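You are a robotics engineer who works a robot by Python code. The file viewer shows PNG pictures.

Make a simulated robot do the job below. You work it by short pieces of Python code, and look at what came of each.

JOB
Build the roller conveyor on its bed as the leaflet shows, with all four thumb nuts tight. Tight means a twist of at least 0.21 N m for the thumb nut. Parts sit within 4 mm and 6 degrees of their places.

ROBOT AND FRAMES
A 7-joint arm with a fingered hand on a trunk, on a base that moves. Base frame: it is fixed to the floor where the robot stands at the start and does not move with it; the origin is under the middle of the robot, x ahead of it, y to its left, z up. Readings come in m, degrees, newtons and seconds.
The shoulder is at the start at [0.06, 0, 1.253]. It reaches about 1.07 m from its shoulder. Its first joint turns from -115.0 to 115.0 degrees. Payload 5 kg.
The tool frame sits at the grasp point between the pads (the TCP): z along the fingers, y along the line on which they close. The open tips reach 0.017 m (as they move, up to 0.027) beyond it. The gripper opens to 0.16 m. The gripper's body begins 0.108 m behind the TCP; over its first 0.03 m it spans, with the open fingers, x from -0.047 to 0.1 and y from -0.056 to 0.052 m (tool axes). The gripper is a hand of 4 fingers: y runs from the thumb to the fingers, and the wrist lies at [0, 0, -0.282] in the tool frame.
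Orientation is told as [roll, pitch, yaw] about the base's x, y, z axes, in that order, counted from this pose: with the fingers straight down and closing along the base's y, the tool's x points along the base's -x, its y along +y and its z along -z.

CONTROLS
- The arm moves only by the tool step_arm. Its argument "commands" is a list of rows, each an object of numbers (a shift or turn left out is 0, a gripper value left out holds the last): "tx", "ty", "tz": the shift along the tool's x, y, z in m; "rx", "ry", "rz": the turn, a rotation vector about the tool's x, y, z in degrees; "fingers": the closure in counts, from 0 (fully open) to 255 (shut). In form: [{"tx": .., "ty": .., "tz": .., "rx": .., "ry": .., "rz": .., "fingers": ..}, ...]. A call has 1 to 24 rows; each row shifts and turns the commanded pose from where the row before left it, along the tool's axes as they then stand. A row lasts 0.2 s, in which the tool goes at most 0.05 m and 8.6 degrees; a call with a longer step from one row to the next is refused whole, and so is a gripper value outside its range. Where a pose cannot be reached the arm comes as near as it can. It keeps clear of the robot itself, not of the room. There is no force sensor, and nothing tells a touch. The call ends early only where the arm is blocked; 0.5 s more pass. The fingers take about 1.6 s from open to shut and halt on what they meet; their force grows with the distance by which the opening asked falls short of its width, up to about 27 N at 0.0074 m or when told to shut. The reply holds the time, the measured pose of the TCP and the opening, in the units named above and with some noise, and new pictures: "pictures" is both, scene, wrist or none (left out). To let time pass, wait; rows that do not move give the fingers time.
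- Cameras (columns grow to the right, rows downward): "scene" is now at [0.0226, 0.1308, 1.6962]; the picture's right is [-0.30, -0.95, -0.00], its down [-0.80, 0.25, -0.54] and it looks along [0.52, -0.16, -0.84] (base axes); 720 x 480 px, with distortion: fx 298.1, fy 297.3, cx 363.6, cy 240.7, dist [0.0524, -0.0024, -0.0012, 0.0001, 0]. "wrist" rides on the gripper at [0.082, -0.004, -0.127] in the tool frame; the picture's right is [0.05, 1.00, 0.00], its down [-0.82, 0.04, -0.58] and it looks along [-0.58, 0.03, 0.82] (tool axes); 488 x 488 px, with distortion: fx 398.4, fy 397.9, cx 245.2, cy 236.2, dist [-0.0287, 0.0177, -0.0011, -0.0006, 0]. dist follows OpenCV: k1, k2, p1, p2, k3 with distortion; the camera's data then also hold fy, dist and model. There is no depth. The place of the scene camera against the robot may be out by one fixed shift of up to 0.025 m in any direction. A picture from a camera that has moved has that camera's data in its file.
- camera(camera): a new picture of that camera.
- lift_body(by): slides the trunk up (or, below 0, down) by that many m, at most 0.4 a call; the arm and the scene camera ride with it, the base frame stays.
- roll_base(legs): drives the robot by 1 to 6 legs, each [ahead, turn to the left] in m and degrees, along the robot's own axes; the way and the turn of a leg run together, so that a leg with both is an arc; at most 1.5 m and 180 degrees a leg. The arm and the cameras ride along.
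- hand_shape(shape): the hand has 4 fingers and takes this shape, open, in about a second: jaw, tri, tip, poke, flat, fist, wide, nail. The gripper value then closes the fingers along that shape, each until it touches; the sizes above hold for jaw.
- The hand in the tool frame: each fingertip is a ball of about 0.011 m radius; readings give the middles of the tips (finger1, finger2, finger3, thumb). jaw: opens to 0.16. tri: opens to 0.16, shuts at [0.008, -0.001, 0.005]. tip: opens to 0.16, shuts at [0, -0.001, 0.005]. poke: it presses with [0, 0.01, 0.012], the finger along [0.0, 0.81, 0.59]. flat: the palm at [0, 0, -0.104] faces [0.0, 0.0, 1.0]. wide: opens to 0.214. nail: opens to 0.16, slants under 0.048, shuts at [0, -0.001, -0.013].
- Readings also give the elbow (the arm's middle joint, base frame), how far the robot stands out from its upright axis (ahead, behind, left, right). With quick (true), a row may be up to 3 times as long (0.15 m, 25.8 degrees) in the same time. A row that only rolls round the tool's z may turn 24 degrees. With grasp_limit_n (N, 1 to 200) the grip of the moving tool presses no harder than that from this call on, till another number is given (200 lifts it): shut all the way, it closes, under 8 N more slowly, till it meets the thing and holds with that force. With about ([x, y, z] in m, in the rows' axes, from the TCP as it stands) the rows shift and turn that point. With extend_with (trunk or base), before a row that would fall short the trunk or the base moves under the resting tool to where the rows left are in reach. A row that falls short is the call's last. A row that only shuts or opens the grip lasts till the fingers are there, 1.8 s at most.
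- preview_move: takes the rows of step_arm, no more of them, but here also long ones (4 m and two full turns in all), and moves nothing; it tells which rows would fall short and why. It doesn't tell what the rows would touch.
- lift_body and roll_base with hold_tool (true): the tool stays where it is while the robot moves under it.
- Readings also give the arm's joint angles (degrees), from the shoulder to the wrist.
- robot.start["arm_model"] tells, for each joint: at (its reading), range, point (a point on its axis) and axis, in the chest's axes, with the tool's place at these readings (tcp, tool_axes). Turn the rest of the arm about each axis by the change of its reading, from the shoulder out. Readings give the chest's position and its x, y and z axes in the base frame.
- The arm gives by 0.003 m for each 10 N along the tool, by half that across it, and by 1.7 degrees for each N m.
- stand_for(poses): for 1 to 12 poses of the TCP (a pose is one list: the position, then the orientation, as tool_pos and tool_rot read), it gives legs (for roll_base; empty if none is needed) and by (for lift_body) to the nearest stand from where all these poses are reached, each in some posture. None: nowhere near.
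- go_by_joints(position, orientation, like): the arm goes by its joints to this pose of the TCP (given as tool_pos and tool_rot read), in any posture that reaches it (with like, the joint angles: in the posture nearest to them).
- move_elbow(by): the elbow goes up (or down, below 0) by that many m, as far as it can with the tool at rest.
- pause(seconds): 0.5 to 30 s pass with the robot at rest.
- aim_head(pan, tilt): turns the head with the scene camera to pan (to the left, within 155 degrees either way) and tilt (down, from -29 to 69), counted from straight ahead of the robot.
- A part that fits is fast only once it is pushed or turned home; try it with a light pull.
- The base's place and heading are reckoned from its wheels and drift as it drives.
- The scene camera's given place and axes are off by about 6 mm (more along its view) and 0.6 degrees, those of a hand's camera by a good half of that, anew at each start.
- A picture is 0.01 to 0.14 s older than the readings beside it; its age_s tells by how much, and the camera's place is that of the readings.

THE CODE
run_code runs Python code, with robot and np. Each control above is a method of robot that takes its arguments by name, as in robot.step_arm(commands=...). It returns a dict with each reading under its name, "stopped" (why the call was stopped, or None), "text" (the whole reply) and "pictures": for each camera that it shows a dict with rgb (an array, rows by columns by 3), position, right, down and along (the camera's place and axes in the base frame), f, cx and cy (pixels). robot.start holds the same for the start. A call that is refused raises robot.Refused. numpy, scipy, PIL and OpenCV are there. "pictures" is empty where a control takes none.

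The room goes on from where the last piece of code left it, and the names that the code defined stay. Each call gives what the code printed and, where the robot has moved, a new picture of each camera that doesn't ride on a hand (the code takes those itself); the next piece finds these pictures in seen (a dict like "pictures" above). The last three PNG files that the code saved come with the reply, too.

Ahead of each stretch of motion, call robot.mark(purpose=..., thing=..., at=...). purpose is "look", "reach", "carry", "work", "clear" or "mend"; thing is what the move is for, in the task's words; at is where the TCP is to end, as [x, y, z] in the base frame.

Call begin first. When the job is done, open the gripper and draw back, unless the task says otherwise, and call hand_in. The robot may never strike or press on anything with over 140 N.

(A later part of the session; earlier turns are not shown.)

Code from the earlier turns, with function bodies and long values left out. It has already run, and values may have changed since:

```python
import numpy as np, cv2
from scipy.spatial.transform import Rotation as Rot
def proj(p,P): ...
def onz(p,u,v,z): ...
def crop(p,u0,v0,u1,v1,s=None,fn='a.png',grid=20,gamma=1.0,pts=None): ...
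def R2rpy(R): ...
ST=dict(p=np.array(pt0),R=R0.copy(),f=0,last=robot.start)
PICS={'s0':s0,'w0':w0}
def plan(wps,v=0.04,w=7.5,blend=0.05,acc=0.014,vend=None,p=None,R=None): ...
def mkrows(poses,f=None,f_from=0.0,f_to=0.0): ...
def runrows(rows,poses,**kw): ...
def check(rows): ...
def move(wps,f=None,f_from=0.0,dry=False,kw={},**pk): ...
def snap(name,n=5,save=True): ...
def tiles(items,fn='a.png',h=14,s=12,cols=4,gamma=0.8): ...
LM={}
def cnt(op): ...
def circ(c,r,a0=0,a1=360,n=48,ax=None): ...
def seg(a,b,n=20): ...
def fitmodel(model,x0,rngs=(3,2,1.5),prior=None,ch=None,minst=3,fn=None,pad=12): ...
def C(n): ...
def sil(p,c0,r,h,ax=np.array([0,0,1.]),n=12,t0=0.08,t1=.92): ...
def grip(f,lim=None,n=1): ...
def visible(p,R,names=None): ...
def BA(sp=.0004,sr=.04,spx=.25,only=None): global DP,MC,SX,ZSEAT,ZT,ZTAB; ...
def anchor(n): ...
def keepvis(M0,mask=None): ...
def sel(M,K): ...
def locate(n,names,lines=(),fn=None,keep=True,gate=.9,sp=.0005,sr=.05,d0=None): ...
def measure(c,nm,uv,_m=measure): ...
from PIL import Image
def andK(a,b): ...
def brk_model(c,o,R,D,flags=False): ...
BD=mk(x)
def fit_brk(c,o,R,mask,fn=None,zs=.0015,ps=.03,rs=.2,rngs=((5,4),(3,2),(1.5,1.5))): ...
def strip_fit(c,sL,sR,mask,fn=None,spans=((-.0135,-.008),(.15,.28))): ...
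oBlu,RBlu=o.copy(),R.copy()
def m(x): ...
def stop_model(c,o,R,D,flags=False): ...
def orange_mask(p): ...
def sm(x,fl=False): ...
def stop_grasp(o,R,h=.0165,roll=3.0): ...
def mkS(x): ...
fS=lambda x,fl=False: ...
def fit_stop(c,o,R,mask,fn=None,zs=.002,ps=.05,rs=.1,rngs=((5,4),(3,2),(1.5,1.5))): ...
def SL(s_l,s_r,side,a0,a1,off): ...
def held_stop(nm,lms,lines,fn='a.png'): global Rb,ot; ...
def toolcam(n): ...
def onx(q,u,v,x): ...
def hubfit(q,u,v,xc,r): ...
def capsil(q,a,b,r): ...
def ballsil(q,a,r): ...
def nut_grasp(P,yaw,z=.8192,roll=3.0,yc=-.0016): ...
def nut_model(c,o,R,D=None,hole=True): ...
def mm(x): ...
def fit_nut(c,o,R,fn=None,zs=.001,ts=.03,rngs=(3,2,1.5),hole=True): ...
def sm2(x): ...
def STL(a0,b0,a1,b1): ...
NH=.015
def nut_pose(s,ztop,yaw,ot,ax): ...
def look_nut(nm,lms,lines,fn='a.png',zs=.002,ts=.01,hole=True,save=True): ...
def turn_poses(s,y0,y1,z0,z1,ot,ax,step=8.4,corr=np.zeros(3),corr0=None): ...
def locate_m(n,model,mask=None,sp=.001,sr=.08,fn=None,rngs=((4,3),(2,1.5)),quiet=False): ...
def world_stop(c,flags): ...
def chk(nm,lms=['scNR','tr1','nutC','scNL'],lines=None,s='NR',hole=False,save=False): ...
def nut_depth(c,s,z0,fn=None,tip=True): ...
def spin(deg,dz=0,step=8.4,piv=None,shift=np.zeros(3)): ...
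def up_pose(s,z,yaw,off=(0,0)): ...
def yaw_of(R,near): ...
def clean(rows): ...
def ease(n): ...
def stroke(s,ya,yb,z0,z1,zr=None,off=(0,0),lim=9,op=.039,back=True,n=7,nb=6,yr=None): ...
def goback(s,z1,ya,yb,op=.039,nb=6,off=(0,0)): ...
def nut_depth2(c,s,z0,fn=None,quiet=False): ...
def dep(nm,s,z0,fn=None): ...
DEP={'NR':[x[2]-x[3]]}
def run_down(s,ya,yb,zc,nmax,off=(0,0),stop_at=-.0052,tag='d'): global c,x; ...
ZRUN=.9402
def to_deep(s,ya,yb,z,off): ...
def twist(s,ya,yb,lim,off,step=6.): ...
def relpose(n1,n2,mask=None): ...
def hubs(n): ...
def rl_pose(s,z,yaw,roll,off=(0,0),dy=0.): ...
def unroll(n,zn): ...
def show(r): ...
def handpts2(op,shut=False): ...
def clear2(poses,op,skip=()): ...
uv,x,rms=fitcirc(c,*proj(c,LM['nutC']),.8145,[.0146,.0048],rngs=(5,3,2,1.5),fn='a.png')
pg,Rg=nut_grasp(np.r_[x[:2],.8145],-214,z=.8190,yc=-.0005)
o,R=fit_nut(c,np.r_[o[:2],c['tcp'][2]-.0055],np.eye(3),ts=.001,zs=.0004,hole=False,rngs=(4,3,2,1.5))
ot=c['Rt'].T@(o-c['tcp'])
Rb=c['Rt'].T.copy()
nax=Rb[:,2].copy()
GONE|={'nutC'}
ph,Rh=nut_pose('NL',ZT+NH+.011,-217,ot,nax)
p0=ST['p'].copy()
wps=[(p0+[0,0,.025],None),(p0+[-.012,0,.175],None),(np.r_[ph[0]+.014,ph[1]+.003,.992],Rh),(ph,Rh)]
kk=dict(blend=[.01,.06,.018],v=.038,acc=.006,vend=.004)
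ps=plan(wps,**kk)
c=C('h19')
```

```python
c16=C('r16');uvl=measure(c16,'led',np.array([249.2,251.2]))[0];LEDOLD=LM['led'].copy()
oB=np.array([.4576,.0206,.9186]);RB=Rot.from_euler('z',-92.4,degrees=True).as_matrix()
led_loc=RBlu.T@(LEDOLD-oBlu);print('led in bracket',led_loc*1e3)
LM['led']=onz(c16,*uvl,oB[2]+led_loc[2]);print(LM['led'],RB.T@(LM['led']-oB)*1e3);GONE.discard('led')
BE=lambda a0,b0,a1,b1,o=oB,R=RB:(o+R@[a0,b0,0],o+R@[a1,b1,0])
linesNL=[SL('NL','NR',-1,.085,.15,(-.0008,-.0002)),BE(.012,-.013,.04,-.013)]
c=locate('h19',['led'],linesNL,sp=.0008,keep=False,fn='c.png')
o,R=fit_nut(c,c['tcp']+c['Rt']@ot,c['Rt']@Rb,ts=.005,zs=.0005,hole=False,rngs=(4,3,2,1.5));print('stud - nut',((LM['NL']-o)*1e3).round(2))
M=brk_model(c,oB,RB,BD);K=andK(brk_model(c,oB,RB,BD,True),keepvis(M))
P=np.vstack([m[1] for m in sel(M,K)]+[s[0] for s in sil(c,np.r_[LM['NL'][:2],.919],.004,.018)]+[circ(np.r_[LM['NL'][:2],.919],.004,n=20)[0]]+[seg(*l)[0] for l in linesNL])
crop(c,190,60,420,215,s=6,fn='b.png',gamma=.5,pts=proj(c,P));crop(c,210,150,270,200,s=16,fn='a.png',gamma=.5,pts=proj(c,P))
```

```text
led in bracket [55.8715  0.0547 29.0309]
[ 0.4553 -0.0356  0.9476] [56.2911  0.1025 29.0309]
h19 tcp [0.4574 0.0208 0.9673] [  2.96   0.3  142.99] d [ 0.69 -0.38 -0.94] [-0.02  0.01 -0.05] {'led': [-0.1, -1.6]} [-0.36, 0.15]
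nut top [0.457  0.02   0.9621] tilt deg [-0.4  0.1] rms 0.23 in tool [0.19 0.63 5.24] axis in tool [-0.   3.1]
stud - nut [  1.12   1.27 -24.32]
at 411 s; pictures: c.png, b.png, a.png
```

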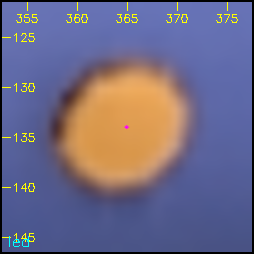

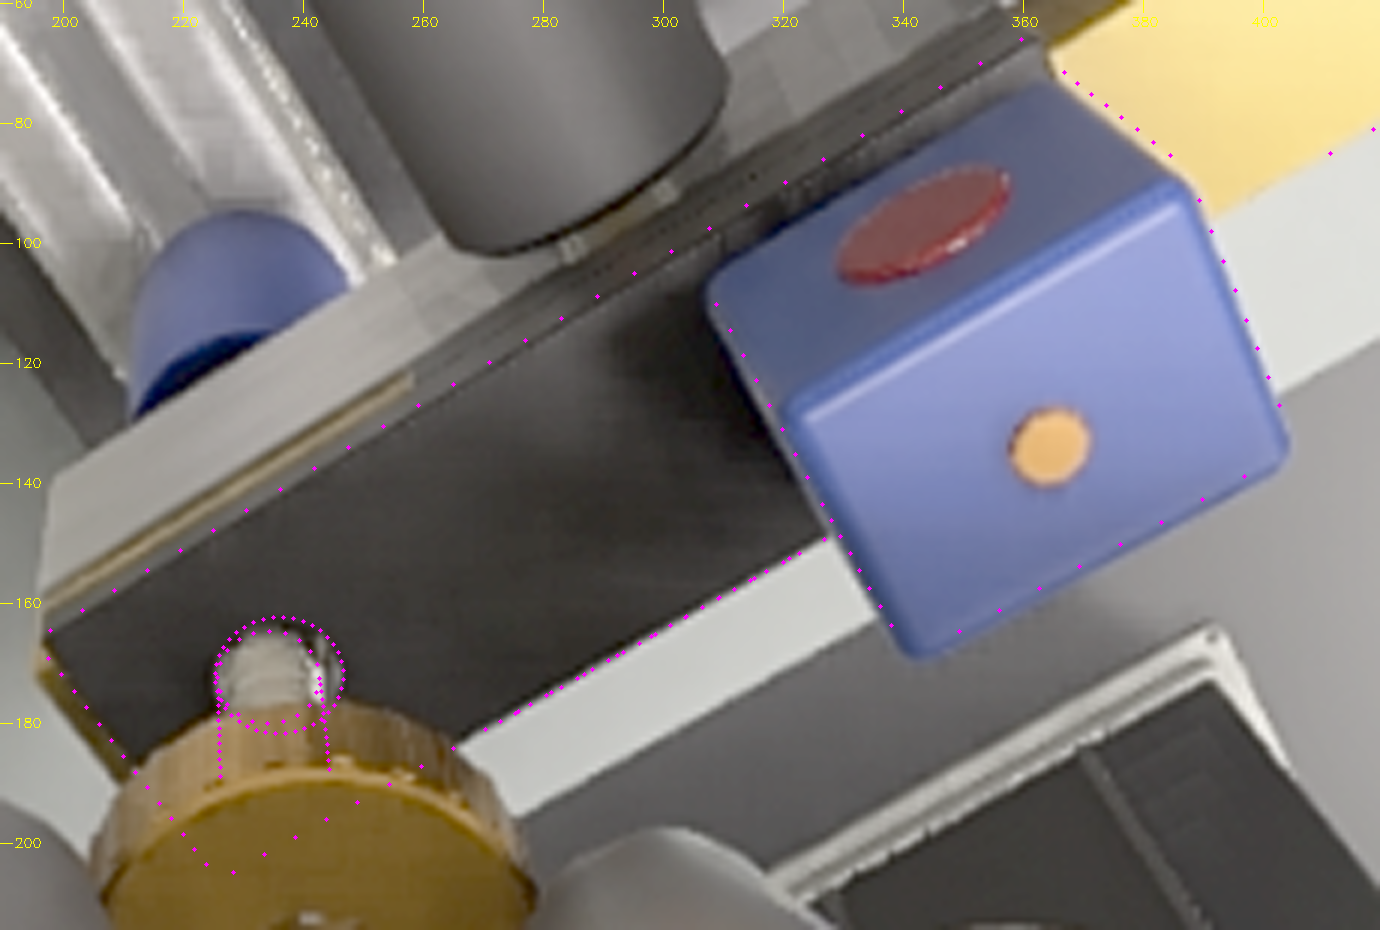

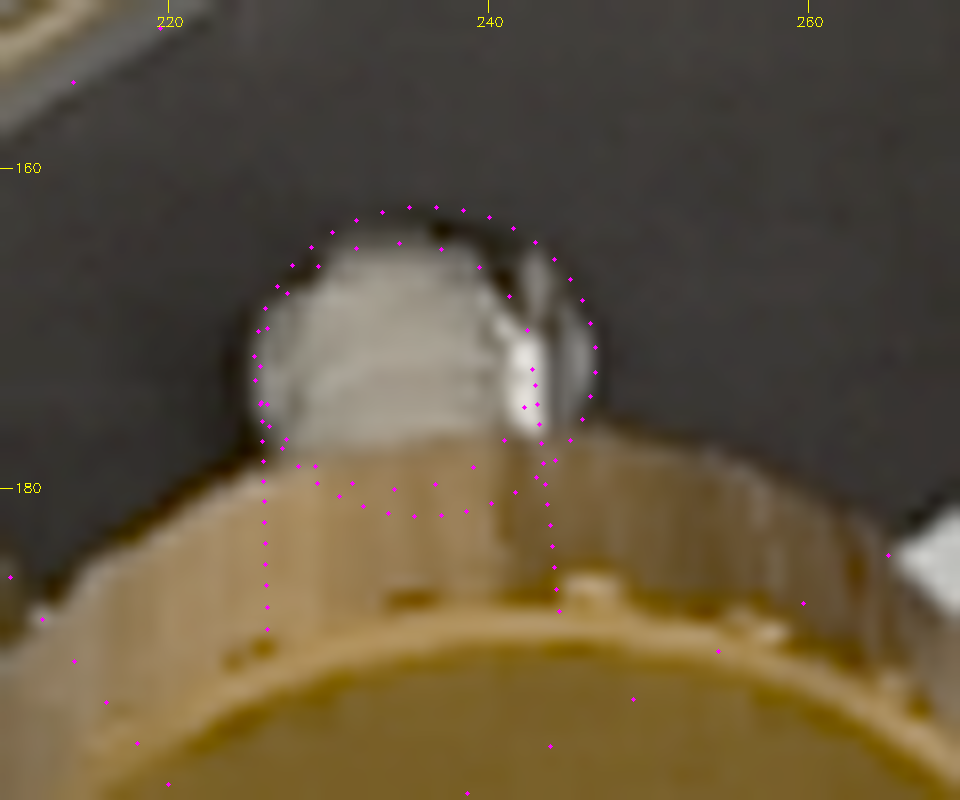

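```python
ot=c['Rt'].T@(o-c['tcp']);anchor('h19')
p1,R1=nut_pose('NL',ZT+NH+.002,-217,ot,nax);move([(p1,R1)],v=.004,acc=.003,vend=.002)
def chkn(nm,s,lms,lines,ts=.005,zs=.0005,fn=None):
    snap(nm,n=8,save=False);c=locate(nm,lms,lines,sp=.0008,keep=False)
    o,R=fit_nut(c,c['tcp']+c['Rt']@ot,c['Rt']@Rb,ts=ts,zs=zs,hole=False,rngs=(4,3,2,1.5),fn=fn)
    print(' stud - nut top',((LM[s]-o)*1e3).round(2),' bottom',((LM[s]-o+R[:,2]*NH)*1e3).round(2),'cmd-act',((ST['p']-c['tcp'])*1e3).round(2));return c,o,R
c,o,R=chkn('i19','NL',['led'],linesNL,fn='a.png')
```

```text
t 411.9 pos [0.4594, 0.023, 0.9602] rot [3.1, 0.3, 143.0] open 0.0261 q [-57.1, 41.5, -58.3, 132.8, 44.6, 45.9, 70.9] chest z 1.2536 stopped None
i19 tcp [0.4593 0.0225 0.9595] [  2.98   0.21 142.89] d [ 0.29 -0.96 -0.6 ] [-0.02  0.01 -0.04] {'led': [-0.1, -1.6]} [-0.36, 0.13]
nut top [0.4589 0.0216 0.9544] tilt deg [-0.4  0. ] rms 0.23 in tool [0.23 0.7  5.22] axis in tool [-0.1  3.2]
 stud - nut top [ -0.73  -0.36 -16.63]  bottom [-0.85 -0.36 -1.63] cmd-act [-0.76 -0.43  0.27]
at 412 s; pictures: scene, a.png
```

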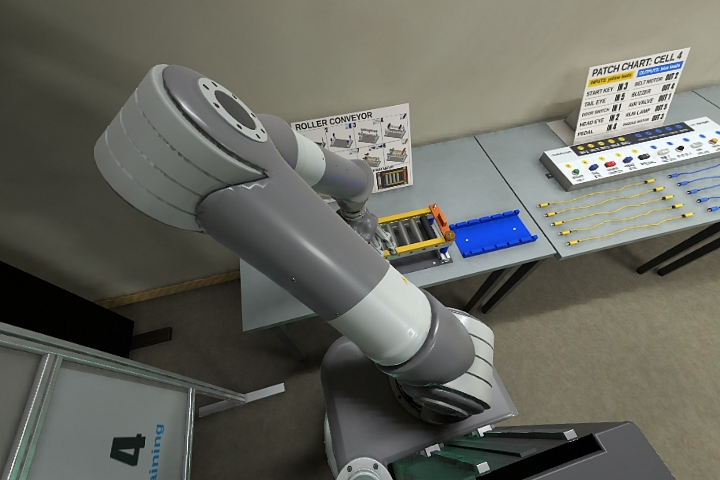

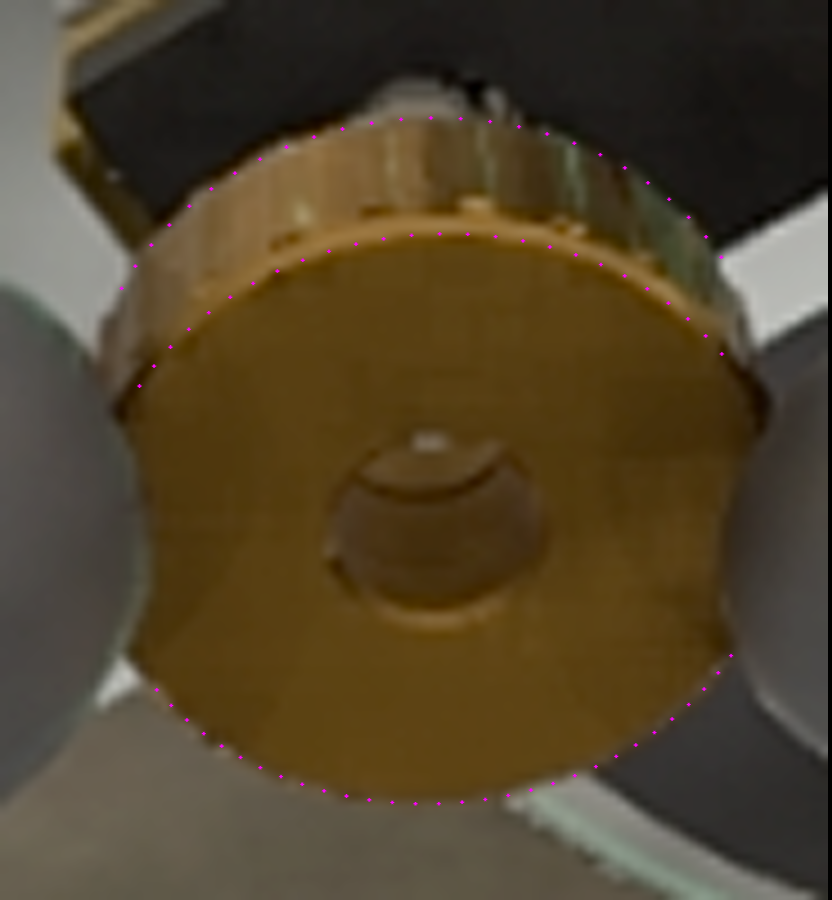

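```python
p1=ST['p']+[-.0005,-.00025,0]
move([(p1+[0,0,-.0008],None),(p1+[0,0,-.008],None)],v=.0025,acc=.002,vend=.002,blend=.0004)
c,o,R=chkn('j19','NL',['led'],linesNL,fn='a.png',ts=.05,zs=.002)
```

```text
t 413.2 pos [0.4586, 0.0213, 0.9533] rot [2.9, 0.3, 143.0] open 0.0261 q [-56.1, 42.2, -57.1, 132.8, 46.1, 45.1, 70.1] chest z 1.2536 stopped None
j19 tcp [0.4591 0.0219 0.9519] [  2.95   0.27 142.9 ] d [ 0.45 -0.45 -0.94] [-0.02  0.01 -0.04] {'led': [-0.1, -1.7]} [-0.42, 0.09]
nut top [0.4588 0.0206 0.9468] tilt deg [-1.3 -4.1] rms 0.31 in tool [0.53 0.98 5.11] axis in tool [1.7 7. ]
 stud - nut top [-0.63  0.68 -9.08]  bottom [-0.97 -0.4   5.88] cmd-act [-1.07 -0.05 -0.06]
at 413 s; pictures: scene, a.png
```

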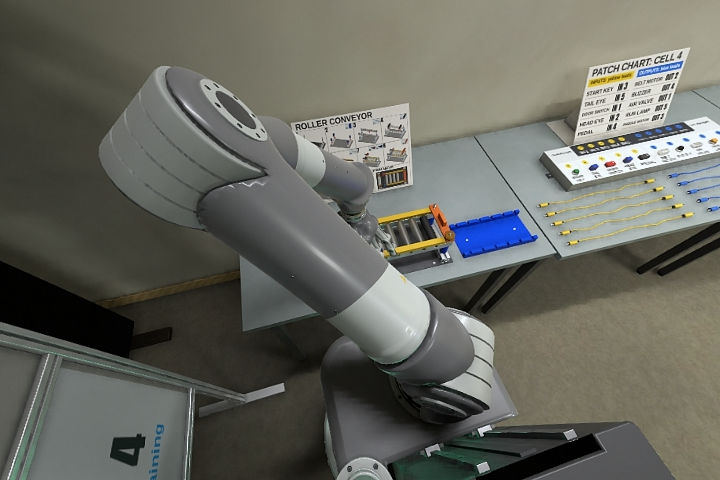

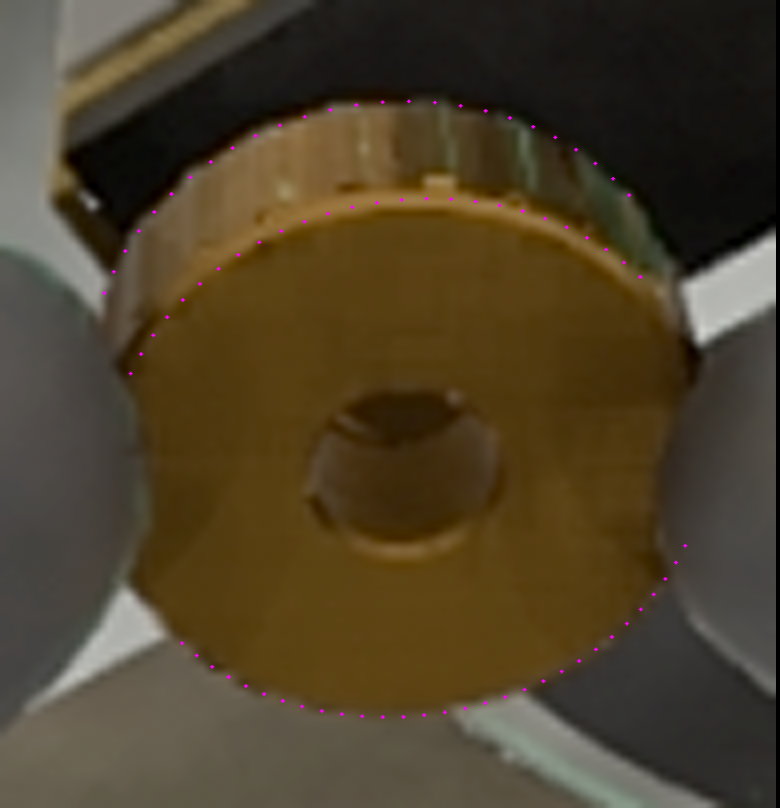

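```python
move([(ST['p']+[-.0002,0,-.0095],None)],v=.003,acc=.002,vend=.001)
c,o,R=chkn('j19b','NL',['led'],linesNL,ts=.05,zs=.002);x=nut_depth(c,'NL',ZT+.0012,fn='a.png')
ps=spin(-110,-.0004);print(clear2(ps,.028,skip=('NL',)),clear2([up_pose('NL',.9402,y) for y in(-217,-327)],.039,skip=('NL',)));print(check(mkrows(ps)))
```

```text
t 414.7 pos [0.458, 0.0219, 0.9445] rot [2.9, 0.3, 143.0] open 0.0261 q [-55.1, 43.0, -55.7, 132.8, 47.9, 44.2, 69.2] chest z 1.2536 stopped None
j19b tcp [0.4583 0.022  0.9437] [  2.94   0.3  142.94] d [ 0.27 -0.65 -0.87] [-0.01  0.01 -0.03] {'led': [-0.1, -1.6]} [-0.54, 0.23]
nut top [0.4582 0.0209 0.9395] tilt deg [-1.  -0.4] rms 0.33 in tool [0.47 0.7  4.28] axis in tool [-0.3  3.9]
 stud - nut top [ 0.    0.32 -1.75]  bottom [-0.27  0.21 13.25] cmd-act [-0.5  -0.11 -1.42]
nut top over tip mm 1.31 axis off mm [-0.2  -0.07] rms 0.19
{'NR': 0.175, 'FR': 0.233, 'FL': 0.073, 'leaf': 0.324, 'stop': 0.1641, 'fin': 0.1889, 'redP': 0.066, 'redC': 0.0526, 'bluP': 0.0027, 'bluC': 0.0052, 'conv': 0.0076, 'bed': 0.0871} {'NR': 0.161, 'FR': 0.224, 'FL': 0.091, 'leaf': 0.324, 'stop': 0.1504, 'fin': 0.1732, 'redP': 0.0795, 'redC': 0.0695, 'bluP': 0.0033, 'bluC': 0.0043, 'conv': 0.0072, 'bed': 0.0867}
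every row is in reach
fingertips at the last pose, as now bent (base frame): [[0.382, 0.084, 0.942], [0.446, 0.04, 0.938], [0.433, 0.116, 0.943], [0.472, 0.0, 0.937]]
at 415 s; pictures: scene, a.png
```

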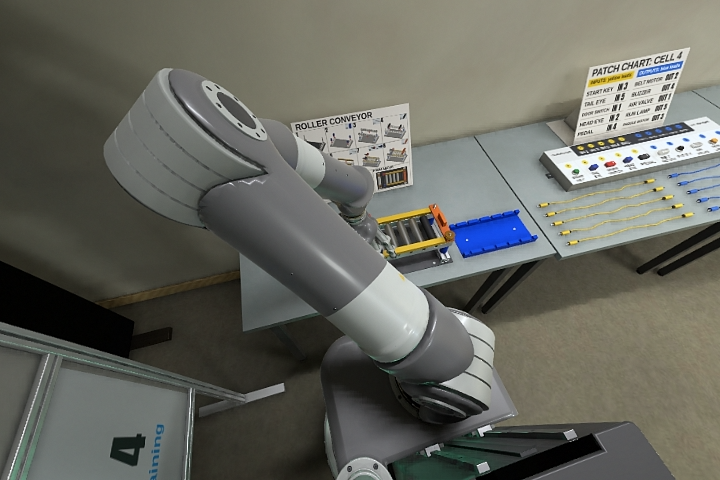

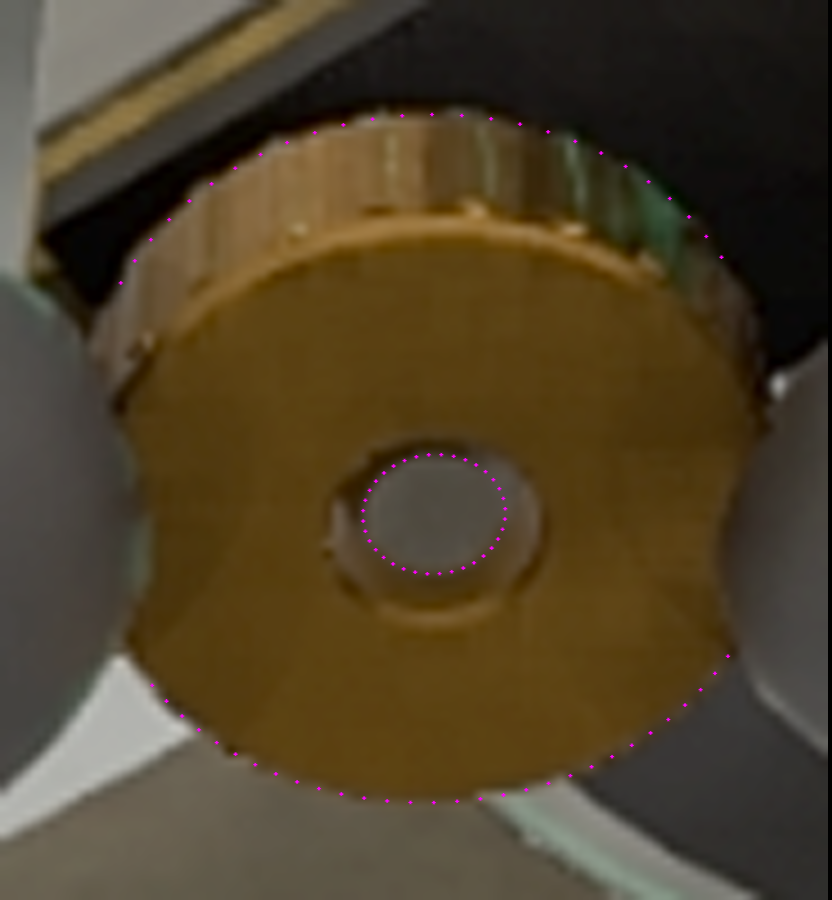

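```python
robot.mark(purpose='work',thing='thumb nut',at=[float(LM['NL'][0]),float(LM['NL'][1]),.936])
DEP['NL']=[x[2]-x[3]]
r=runrows(mkrows(ps),ps);print(r['elbow'])
snap('t19a',n=6);c=C('t19a');x=nut_depth(c,'NL',ZT+.001,fn='a.png');print(((x[:3]-c['tcp'])@c['Rt']*1e3).round(2),((ST['p']-c['tcp'])*1e3).round(2))
```

```text
t 417.9 pos [0.4596, 0.021, 0.9442] rot [2.8, 0.2, 32.7] open 0.026 q [-63.2, 62.0, -71.9, 132.9, 58.8, 72.3, 155.0] chest z 1.2533 stopped None
[0.2759, 0.291, 1.425]
nut top over tip mm 1.27 axis off mm [0.7  0.76] rms 0.18
[-0.5   0.72  5.08] [-0.85 -0.57 -2.02]
at 418 s; pictures: scene, t19a.png, a.png
```

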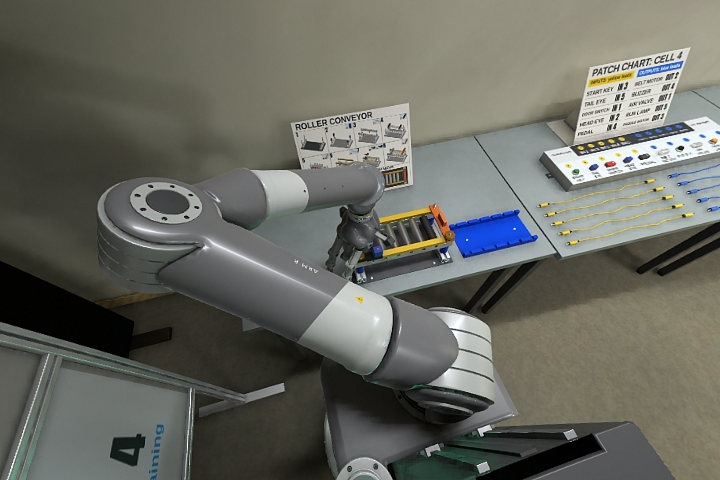

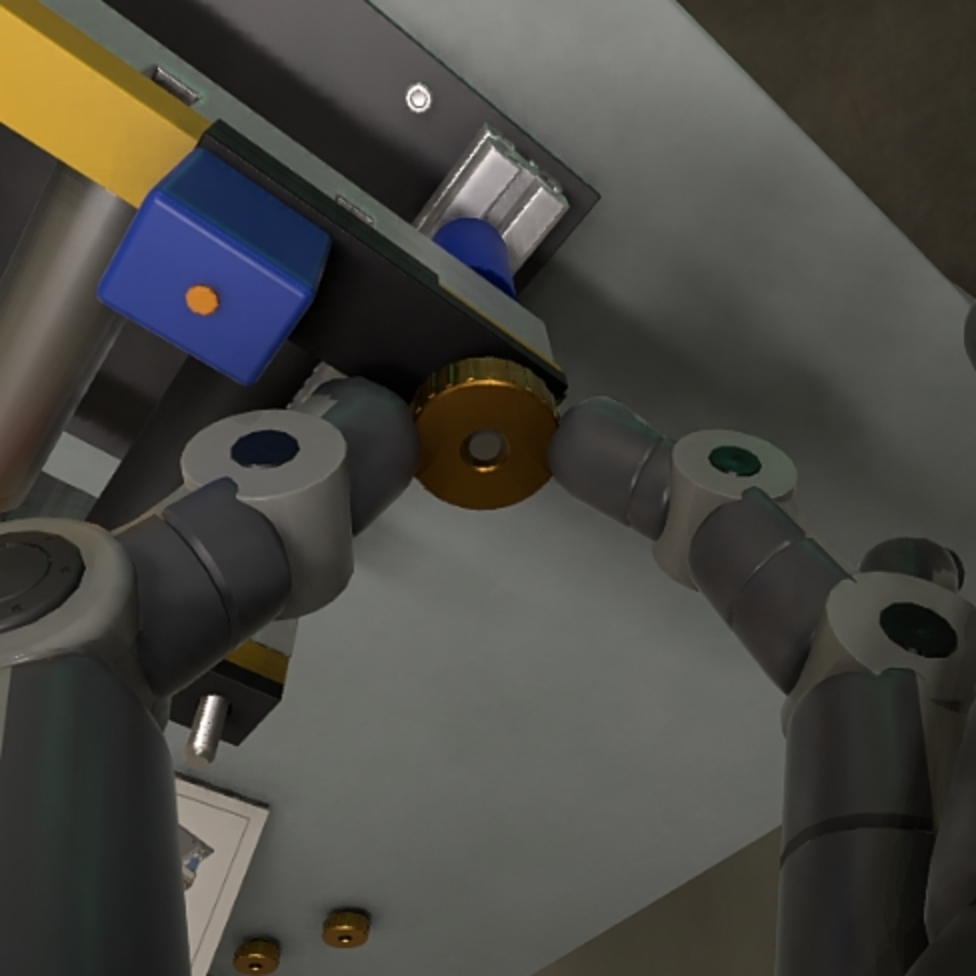

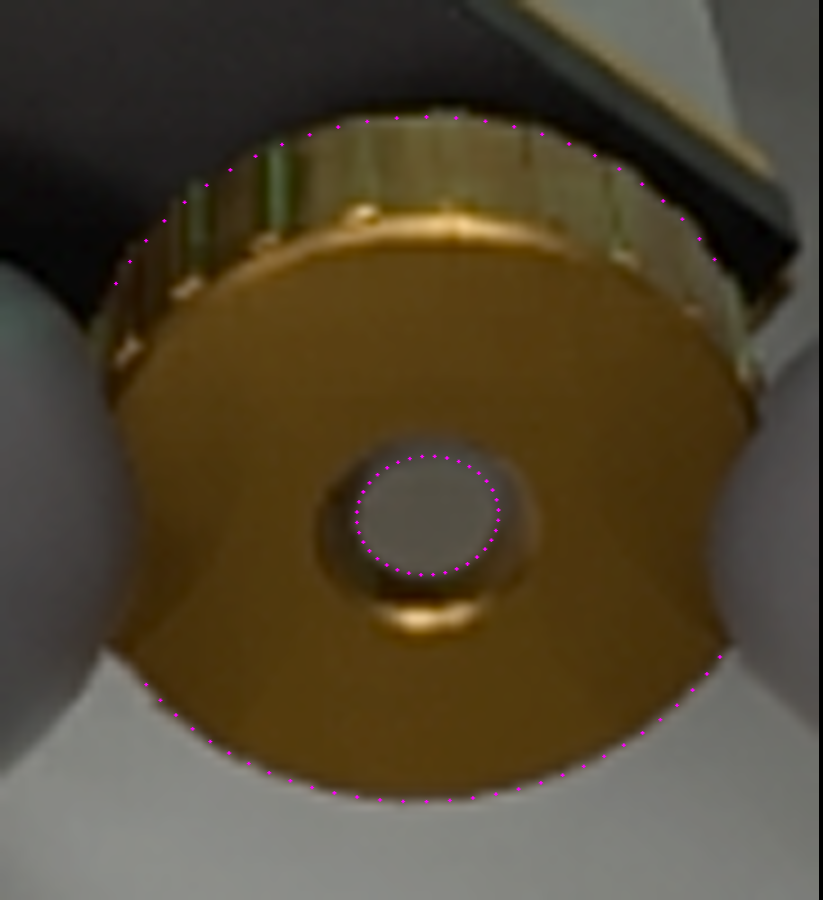

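```python
def first_back(s,ya,yb,z,off=(0,0),op=.039):
    ps=[(ST['p'].copy(),ST['R'].copy()),up_pose(s,z,ya+np.sign(yb-ya)*7.5,off)];ya2=ya+np.sign(yb-ya)*7.5
    ps+=[up_pose(s,z,ya2+(yb-ya2)*t,off) for t in ease(5)]
    rows=clean(mkrows(ps));rows[0]=dict(fingers=cnt(op));t=check(rows);assert t.startswith('every'),t
    return runrows(rows,ps)
off=(0,0)
first_back('NL',-327,-217,.9412)
c,x=dep('d19a','NL',ZT+.001,fn='a.png');print(c['tcp']);DEP['NL'].append(x[2]-x[3])
```

```text
t 420.5 pos [0.4599, 0.0219, 0.9428] rot [-0.1, 0.0, 143.3] open 0.0402 q [-54.9, 43.8, -57.3, 134.1, 54.3, 46.0, 60.8] chest z 1.253 stopped None
nut top over tip mm 1.06 axis off mm [-0.59  0.8 ] rms 0.3
  nut in tool [-1.46  1.15  4.17] cmd-act [-1.26 -0.84 -2.05]
[0.4594 0.0221 0.9432]
at 421 s; pictures: scene, a.png
```

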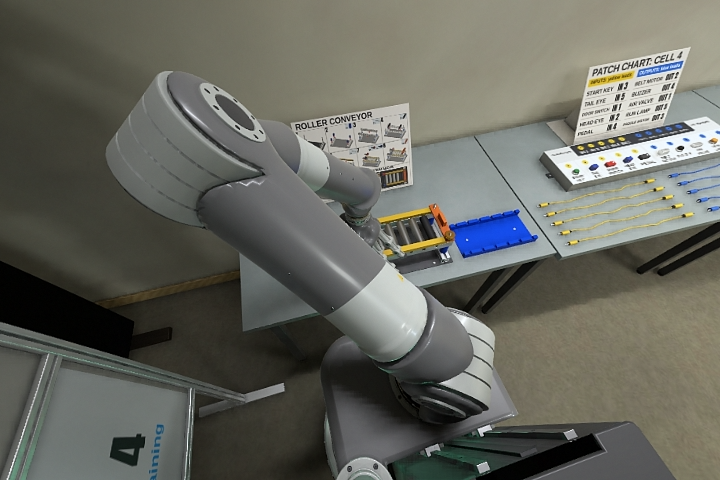

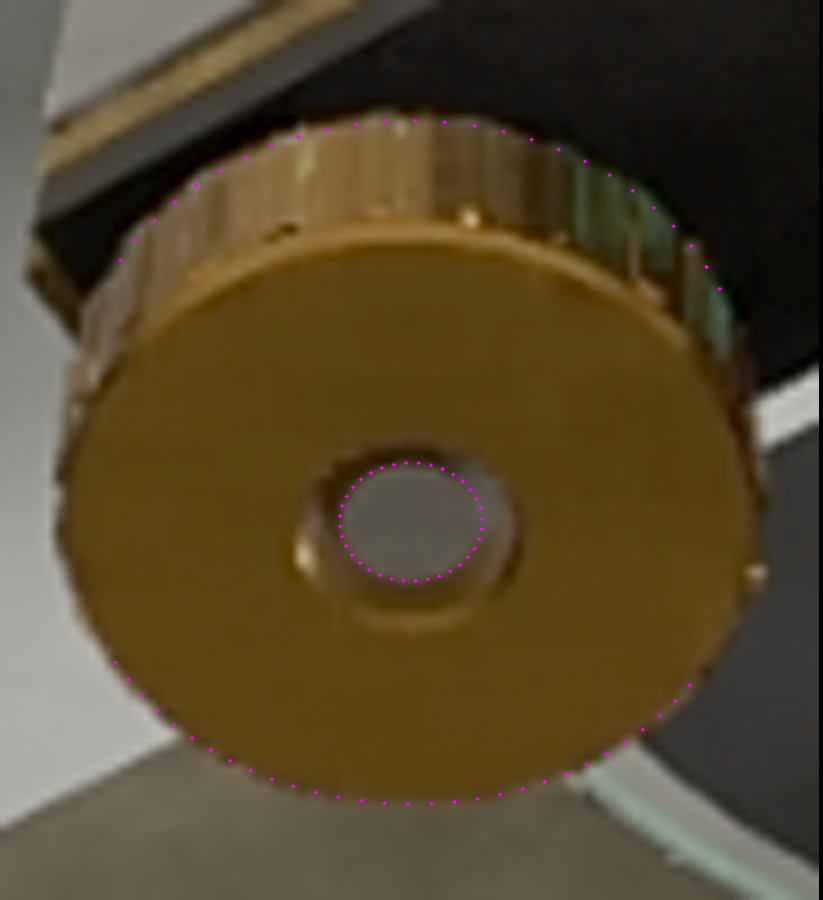

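```python
def show(r): pass
def run_down(s,ya,yb,zc,nmax,off=(0,0),stop_at=-.0052,tag='d'):
    global x,c
    exp=abs(ya-yb)/360*.00125
    for k in range(nmax):
        r=stroke(s,ya,yb,ST['p'][2],ST['p'][2]-.0004,zr=zc,off=off,n=6,nb=6)
        if r['stopped'] or 'short' in r['text']:print(r['text']);break
        nm='%s%s%d'%(tag,s,len(DEP[s]));c,x=dep(nm,s,ZT+DEP[s][-1]-exp,fn='a.png');DEP[s].append(x[2]-x[3]);adv=DEP[s][-2]-DEP[s][-1]
        print('  t',r['clock'],'advance',round(adv*1e3,2),'tcp z',c['tcp'][2].round(4),'chest',r['chest position'][2])
        zc=zc+np.clip(.5*(ZRUN-c['tcp'][2]),-.0006,.0006)
        if adv<.45*exp or DEP[s][-1]<stop_at:break
    return zc
ZRUN=.9408;off=(-.0008,-.0001)
zc=run_down('NL',-217,-328,.9402,5,off=off)
```

```text
nut top over tip mm 0.73 axis off mm [-1.64  1.27] rms 0.29
  nut in tool [-0.87 -0.42  3.21] cmd-act [ 0.39 -0.52 -1.43]
  t 425.6 advance 0.33 tcp z 0.9416 chest 1.2538
nut top over tip mm 0.24 axis off mm [-0.6   1.17] rms 0.26
  nut in tool [-0.86 -0.13  2.61] cmd-act [-0.82 -0.66 -0.71]
  t 430.7 advance 0.49 tcp z 0.9405 chest 1.2533
nut top over tip mm -0.13 axis off mm [-0.57  0.75] rms 0.22
  nut in tool [-0.23  0.67  2.49] cmd-act [-0.81 -1.25 -0.06]
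  t 435.8 advance 0.38 tcp z 0.94 chest 1.253
nut top over tip mm -0.48 axis off mm [-0.13  0.97] rms 0.19
  nut in tool [-0.31  0.09  3.23] cmd-act [-0.96 -0.95 -0.05]
  t 441.2 advance 0.34 tcp z 0.9404 chest 1.2527
nut top over tip mm -0.74 axis off mm [-0.68  0.99] rms 0.28
  nut in tool [-0.5  -0.38  3.02] cmd-act [-0.27 -0.49  0.6 ]
  t 446.4 advance 0.26 tcp z 0.9399 chest 1.2545
at 446 s; pictures: scene, a.png
```

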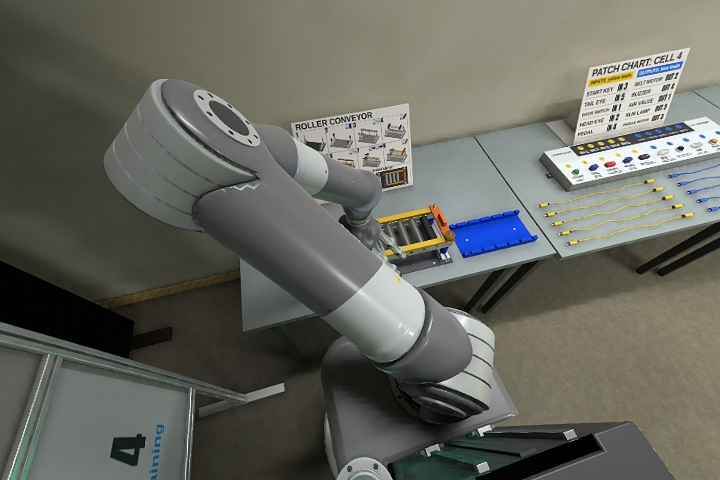

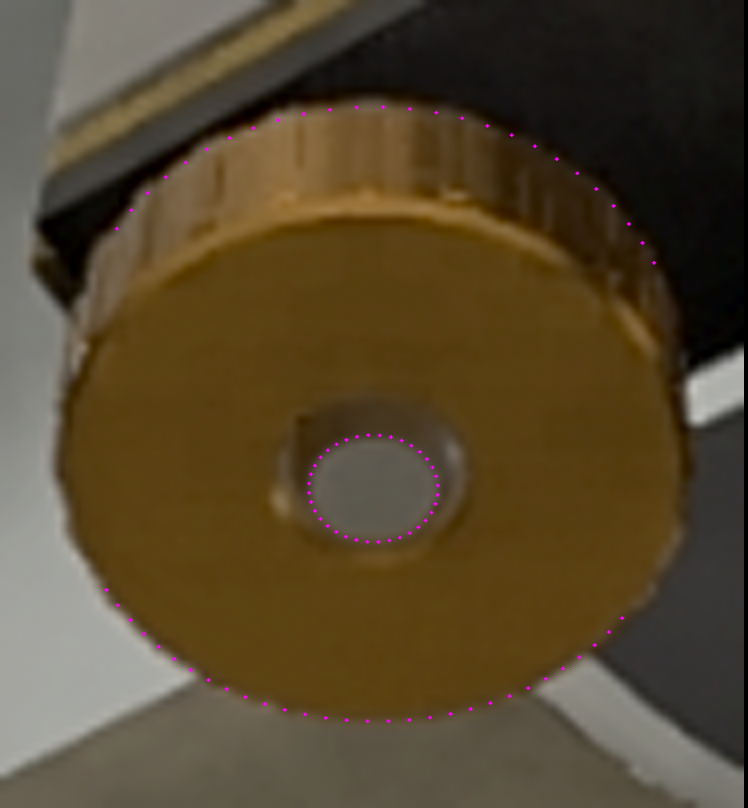

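```python
zc=run_down('NL',-217,-328,zc,7,off=off)
```

```text
nut top over tip mm -1.23 axis off mm [-0.66  1.21] rms 0.26
  nut in tool [ 0.11 -0.44  4.68] cmd-act [ 0.23 -1.01 -0.14]
  t 451.3 advance 0.49 tcp z 0.9411 chest 1.2528
nut top over tip mm -1.53 axis off mm [-0.75  0.6 ] rms 0.21
  nut in tool [-0.49 -0.31  4.14] cmd-act [-0.26 -0.16  0.53]
  t 456.4 advance 0.3 tcp z 0.9403 chest 1.2526
nut top over tip mm -1.82 axis off mm [-0.51  0.84] rms 0.24
  nut in tool [-0.45 -0.37  3.96] cmd-act [-0.41 -0.38  1.25]
  t 461.9 advance 0.3 tcp z 0.9398 chest 1.2529
nut top over tip mm -2.22 axis off mm [-0.2   1.04] rms 0.21
  nut in tool [-0.7   0.56  5.35] cmd-act [-1.5  -1.17  0.75]
  t 467.0 advance 0.4 tcp z 0.9408 chest 1.2529
nut top over tip mm -2.65 axis off mm [-0.45  0.93] rms 0.25
  nut in tool [-0.6   0.32  5.46] cmd-act [-1.02 -0.93  1.05]
  t 471.7 advance 0.43 tcp z 0.9405 chest 1.2518
nut top over tip mm -3.05 axis off mm [-1.13  1.61] rms 0.24
  nut in tool [-0.32 -0.64  5.53] cmd-act [ 0.48 -0.99  1.54]
  t 476.8 advance 0.4 tcp z 0.9402 chest 1.2522
nut top over tip mm -3.4 axis off mm [-1.1  1.2] rms 0.28
  nut in tool [-0.86 -0.04  6.79] cmd-act [-0.36 -0.74  0.77]
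  t 481.9 advance 0.35 tcp z 0.9413 chest 1.2534
at 482 s; pictures: scene, a.png
```

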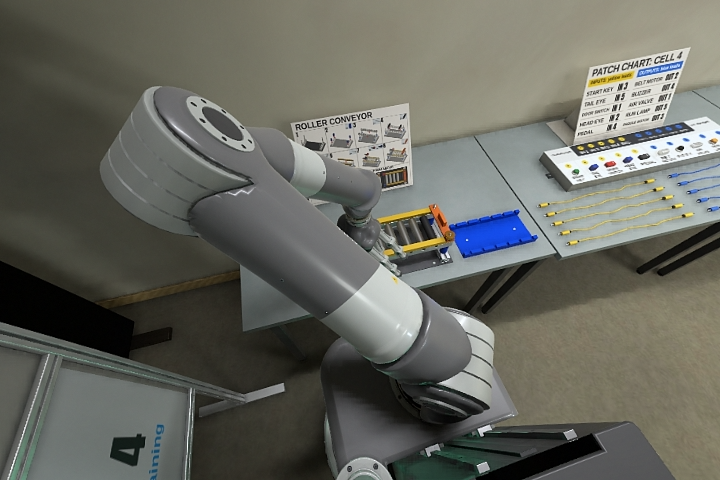

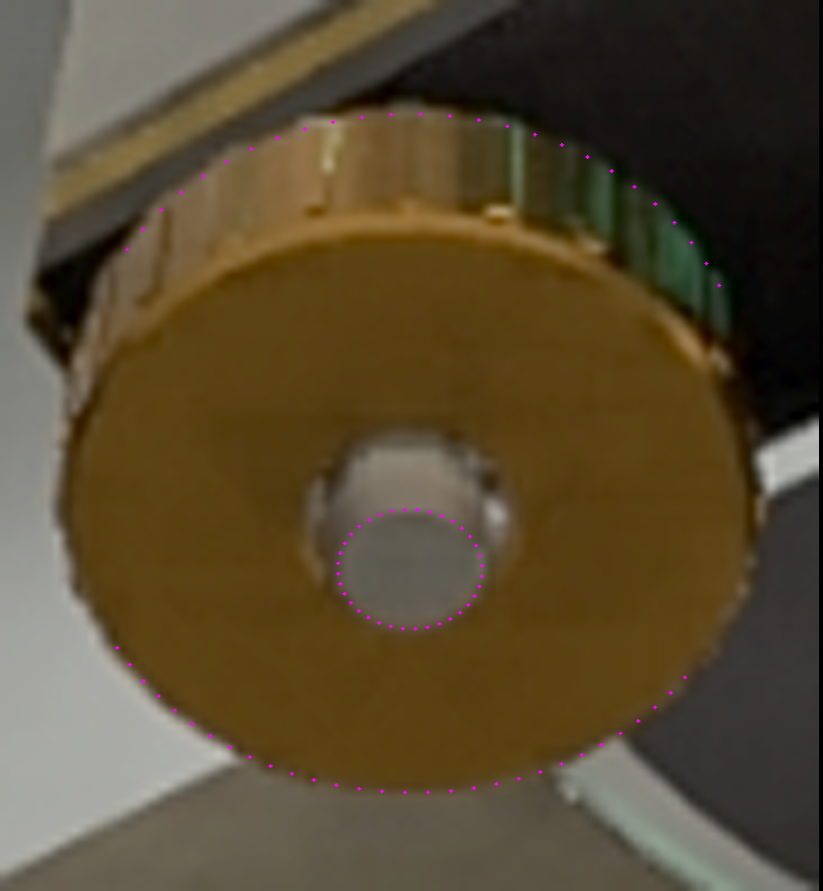

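```python
def go_deep(s,ya,yb,z,off,roll=4):
    z0=ST['p'][2];n=max(3,int(np.ceil(abs(yb-ya)/7.8)));ps=[]
    for k in range(1,n+1):
        t=k/n;tz_=np.clip((k-(n-3))/3,0,1)**1.5;ps.append(rl_pose(s,z0+(z-z0)*tz_,ya+(yb-ya)*t,roll*np.clip((k-(n-3))/3,0,1),off))
    rows=clean(mkrows(ps));t=check(rows);assert t.startswith('every'),t
    return runrows(rows,ps)
def twist2(s,ya,yb,z,off,close=True,step=4.,roll=4):
    n=int(np.ceil(abs(yb-ya)/step));ps=[rl_pose(s,z,ya+(yb-ya)*k/n,roll,off) for k in range(1,n+1)]
    if close:ps=[(ST['p'].copy(),ST['R'].copy())]*2+ps
    rows=clean(mkrows(ps))
    if close:rows[0]=dict(fingers=255.);rows[1]=dict(tx=0.)
    t=check(rows);assert t.startswith('every'),t
    return runrows(rows,ps,grasp_limit_n=200)
def lagrep(nm):
    snap(nm,n=10,save=False);c=C(nm);e=R2rpy(c['Rt'])-R2rpy(ST['R']);e=(e+180)%360-180
    print(nm,'act-cmd rpy',e.round(2),'pos mm',((c['tcp']-ST['p'])*1e3).round(2),'z',c['tcp'][2].round(4),'open',ST['last']['opening']);return c
zd=.9364
go_deep('NL',-217,-246,zd,off);c=lagrep('f0');x=nut_depth(c,'NL',.934);print(((x[:3]-c['tcp'])@c['Rt']*1e3).round(2))
twist2('NL',-246,-278,zd,off);lagrep('f1')
twist2('NL',-278,-286,zd,off,close=False);lagrep('f2')
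NUT='NL';AZ0=-90
Image.fromarray(np.vstack([unroll(k,.934) for k in('f0','f1','f2')])).save('a.png')
tiles([(PICS[k],241,222,k,[(0,0)]) for k in('f1','f2')],fn='b.png',h=70,s=5,gamma=.5,cols=2)
```

```text
f0 act-cmd rpy [-0.15  0.18 -0.1 ] pos mm [ 0.13  2.55 -1.9 ] z 0.9345 open 0.039
nut top over tip mm 1.5 axis off mm [ 1.12 -0.7 ] rms 0.3
[ 3.61  0.3  -4.58]
f1 act-cmd rpy [-0.31  0.13 -0.2 ] pos mm [ 0.4   1.3  -2.76] z 0.9336 open 0.0248
f2 act-cmd rpy [-0.31  0.17 -0.08] pos mm [ 0.95  2.44 -2.74] z 0.9337 open 0.0248
nut top over tip mm 1.5 axis off mm [ 1.12 -0.7 ] rms 0.3
nut top over tip mm -3.64 axis off mm [-0.41  1.74] rms 0.2
nut top over tip mm 0.74 axis off mm [-0.03  0.96] rms 0.43
at 488 s; pictures: scene, a.png, b.png
```

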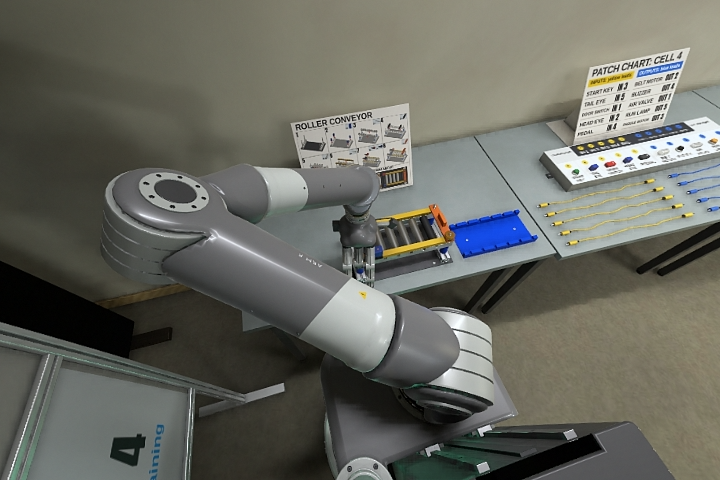

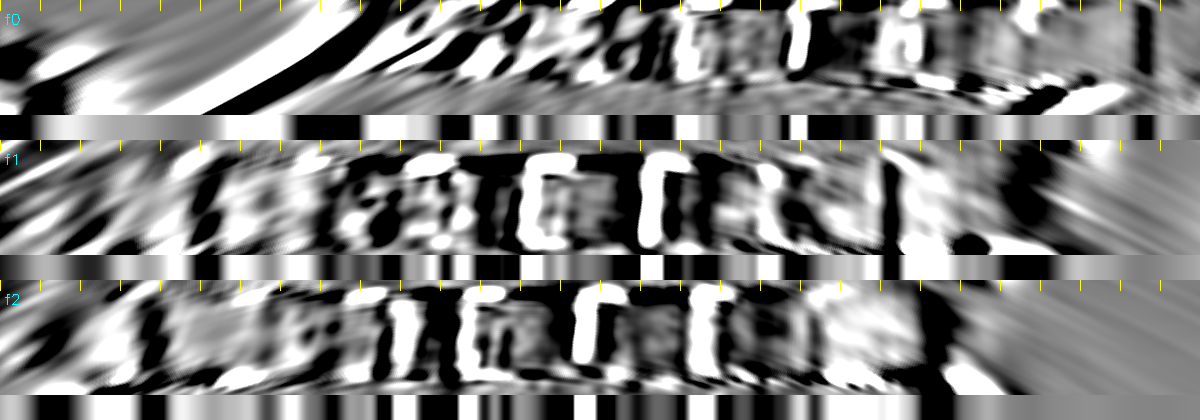

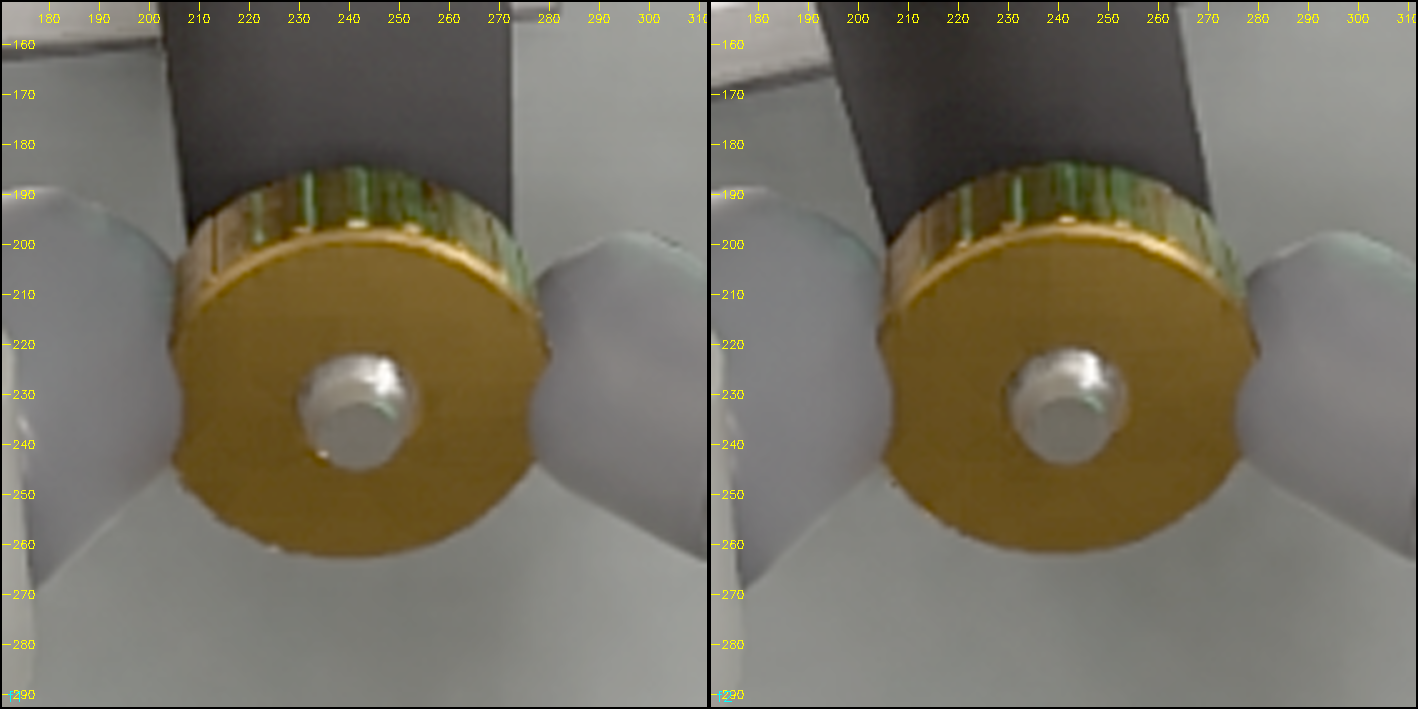

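```python
def nut_xy(c,s,zn=.934):
    def m(x):
        M=nut_model(c,np.r_[x[:2],zn],np.eye(3),hole=False);return [M[0],M[2]]
    x0=onz(c,241,231,zn)[:2]*.5+LM[s][:2]*.5
    x,rms=fitmodel(m,x0,rngs=(6,4,2,1.5),minst=2);return np.r_[x,zn]
def unroll(n,zn=.934):
    c=C(n);x=nut_xy(c,NUT,zn);A=np.radians(np.arange(AZ0-75,AZ0+75,.125));Z=np.arange(.001,-.0105,-.0001)
    P=np.stack(np.broadcast_arrays(x[0]+.0151*np.cos(A)[None],x[1]+.0151*np.sin(A)[None],x[2]+Z[:,None]),-1)
    uv=proj(c,P.reshape(-1,3)).reshape(len(Z),len(A),2).astype(np.float32);g=cv2.remap(c['rgb'][...,0].astype(np.float32),uv[...,0],uv[...,1],cv2.INTER_CUBIC)
    g=np.log(np.maximum(g,3));g=g-cv2.blur(g,(120,1));g=g/(g[30:85,350:850].std()+1e-6);im=np.repeat(np.clip(128+g*40,0,255).astype(np.uint8)[...,None],3,2).copy()
    for a in range(0,len(A),40):cv2.line(im,(a,0),(a,10),(255,255,0),1)
    cv2.putText(im,'%s %.1f'%(n,yaw_of(c['Rt'],-200)),(4,24),0,.5,(0,255,255),1);return im
twist2('NL',-286,-296,zd,off,close=False,step=3.4);lagrep('f3')
AZ0=-100
Image.fromarray(np.vstack([unroll(k) for k in('f1','f2','f3')])).save('a.png')
tiles([(PICS[k],241,222,k,[(0,0)]) for k in('f2','f3')],fn='b.png',h=70,s=5,gamma=.5,cols=2)
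```

```text
f3 act-cmd rpy [-0.26 -0.08  0.28] pos mm [ 0.82  1.84 -2.77] z 0.9336 open 0.0247
at 488 s; pictures: scene, a.png, b.png
```

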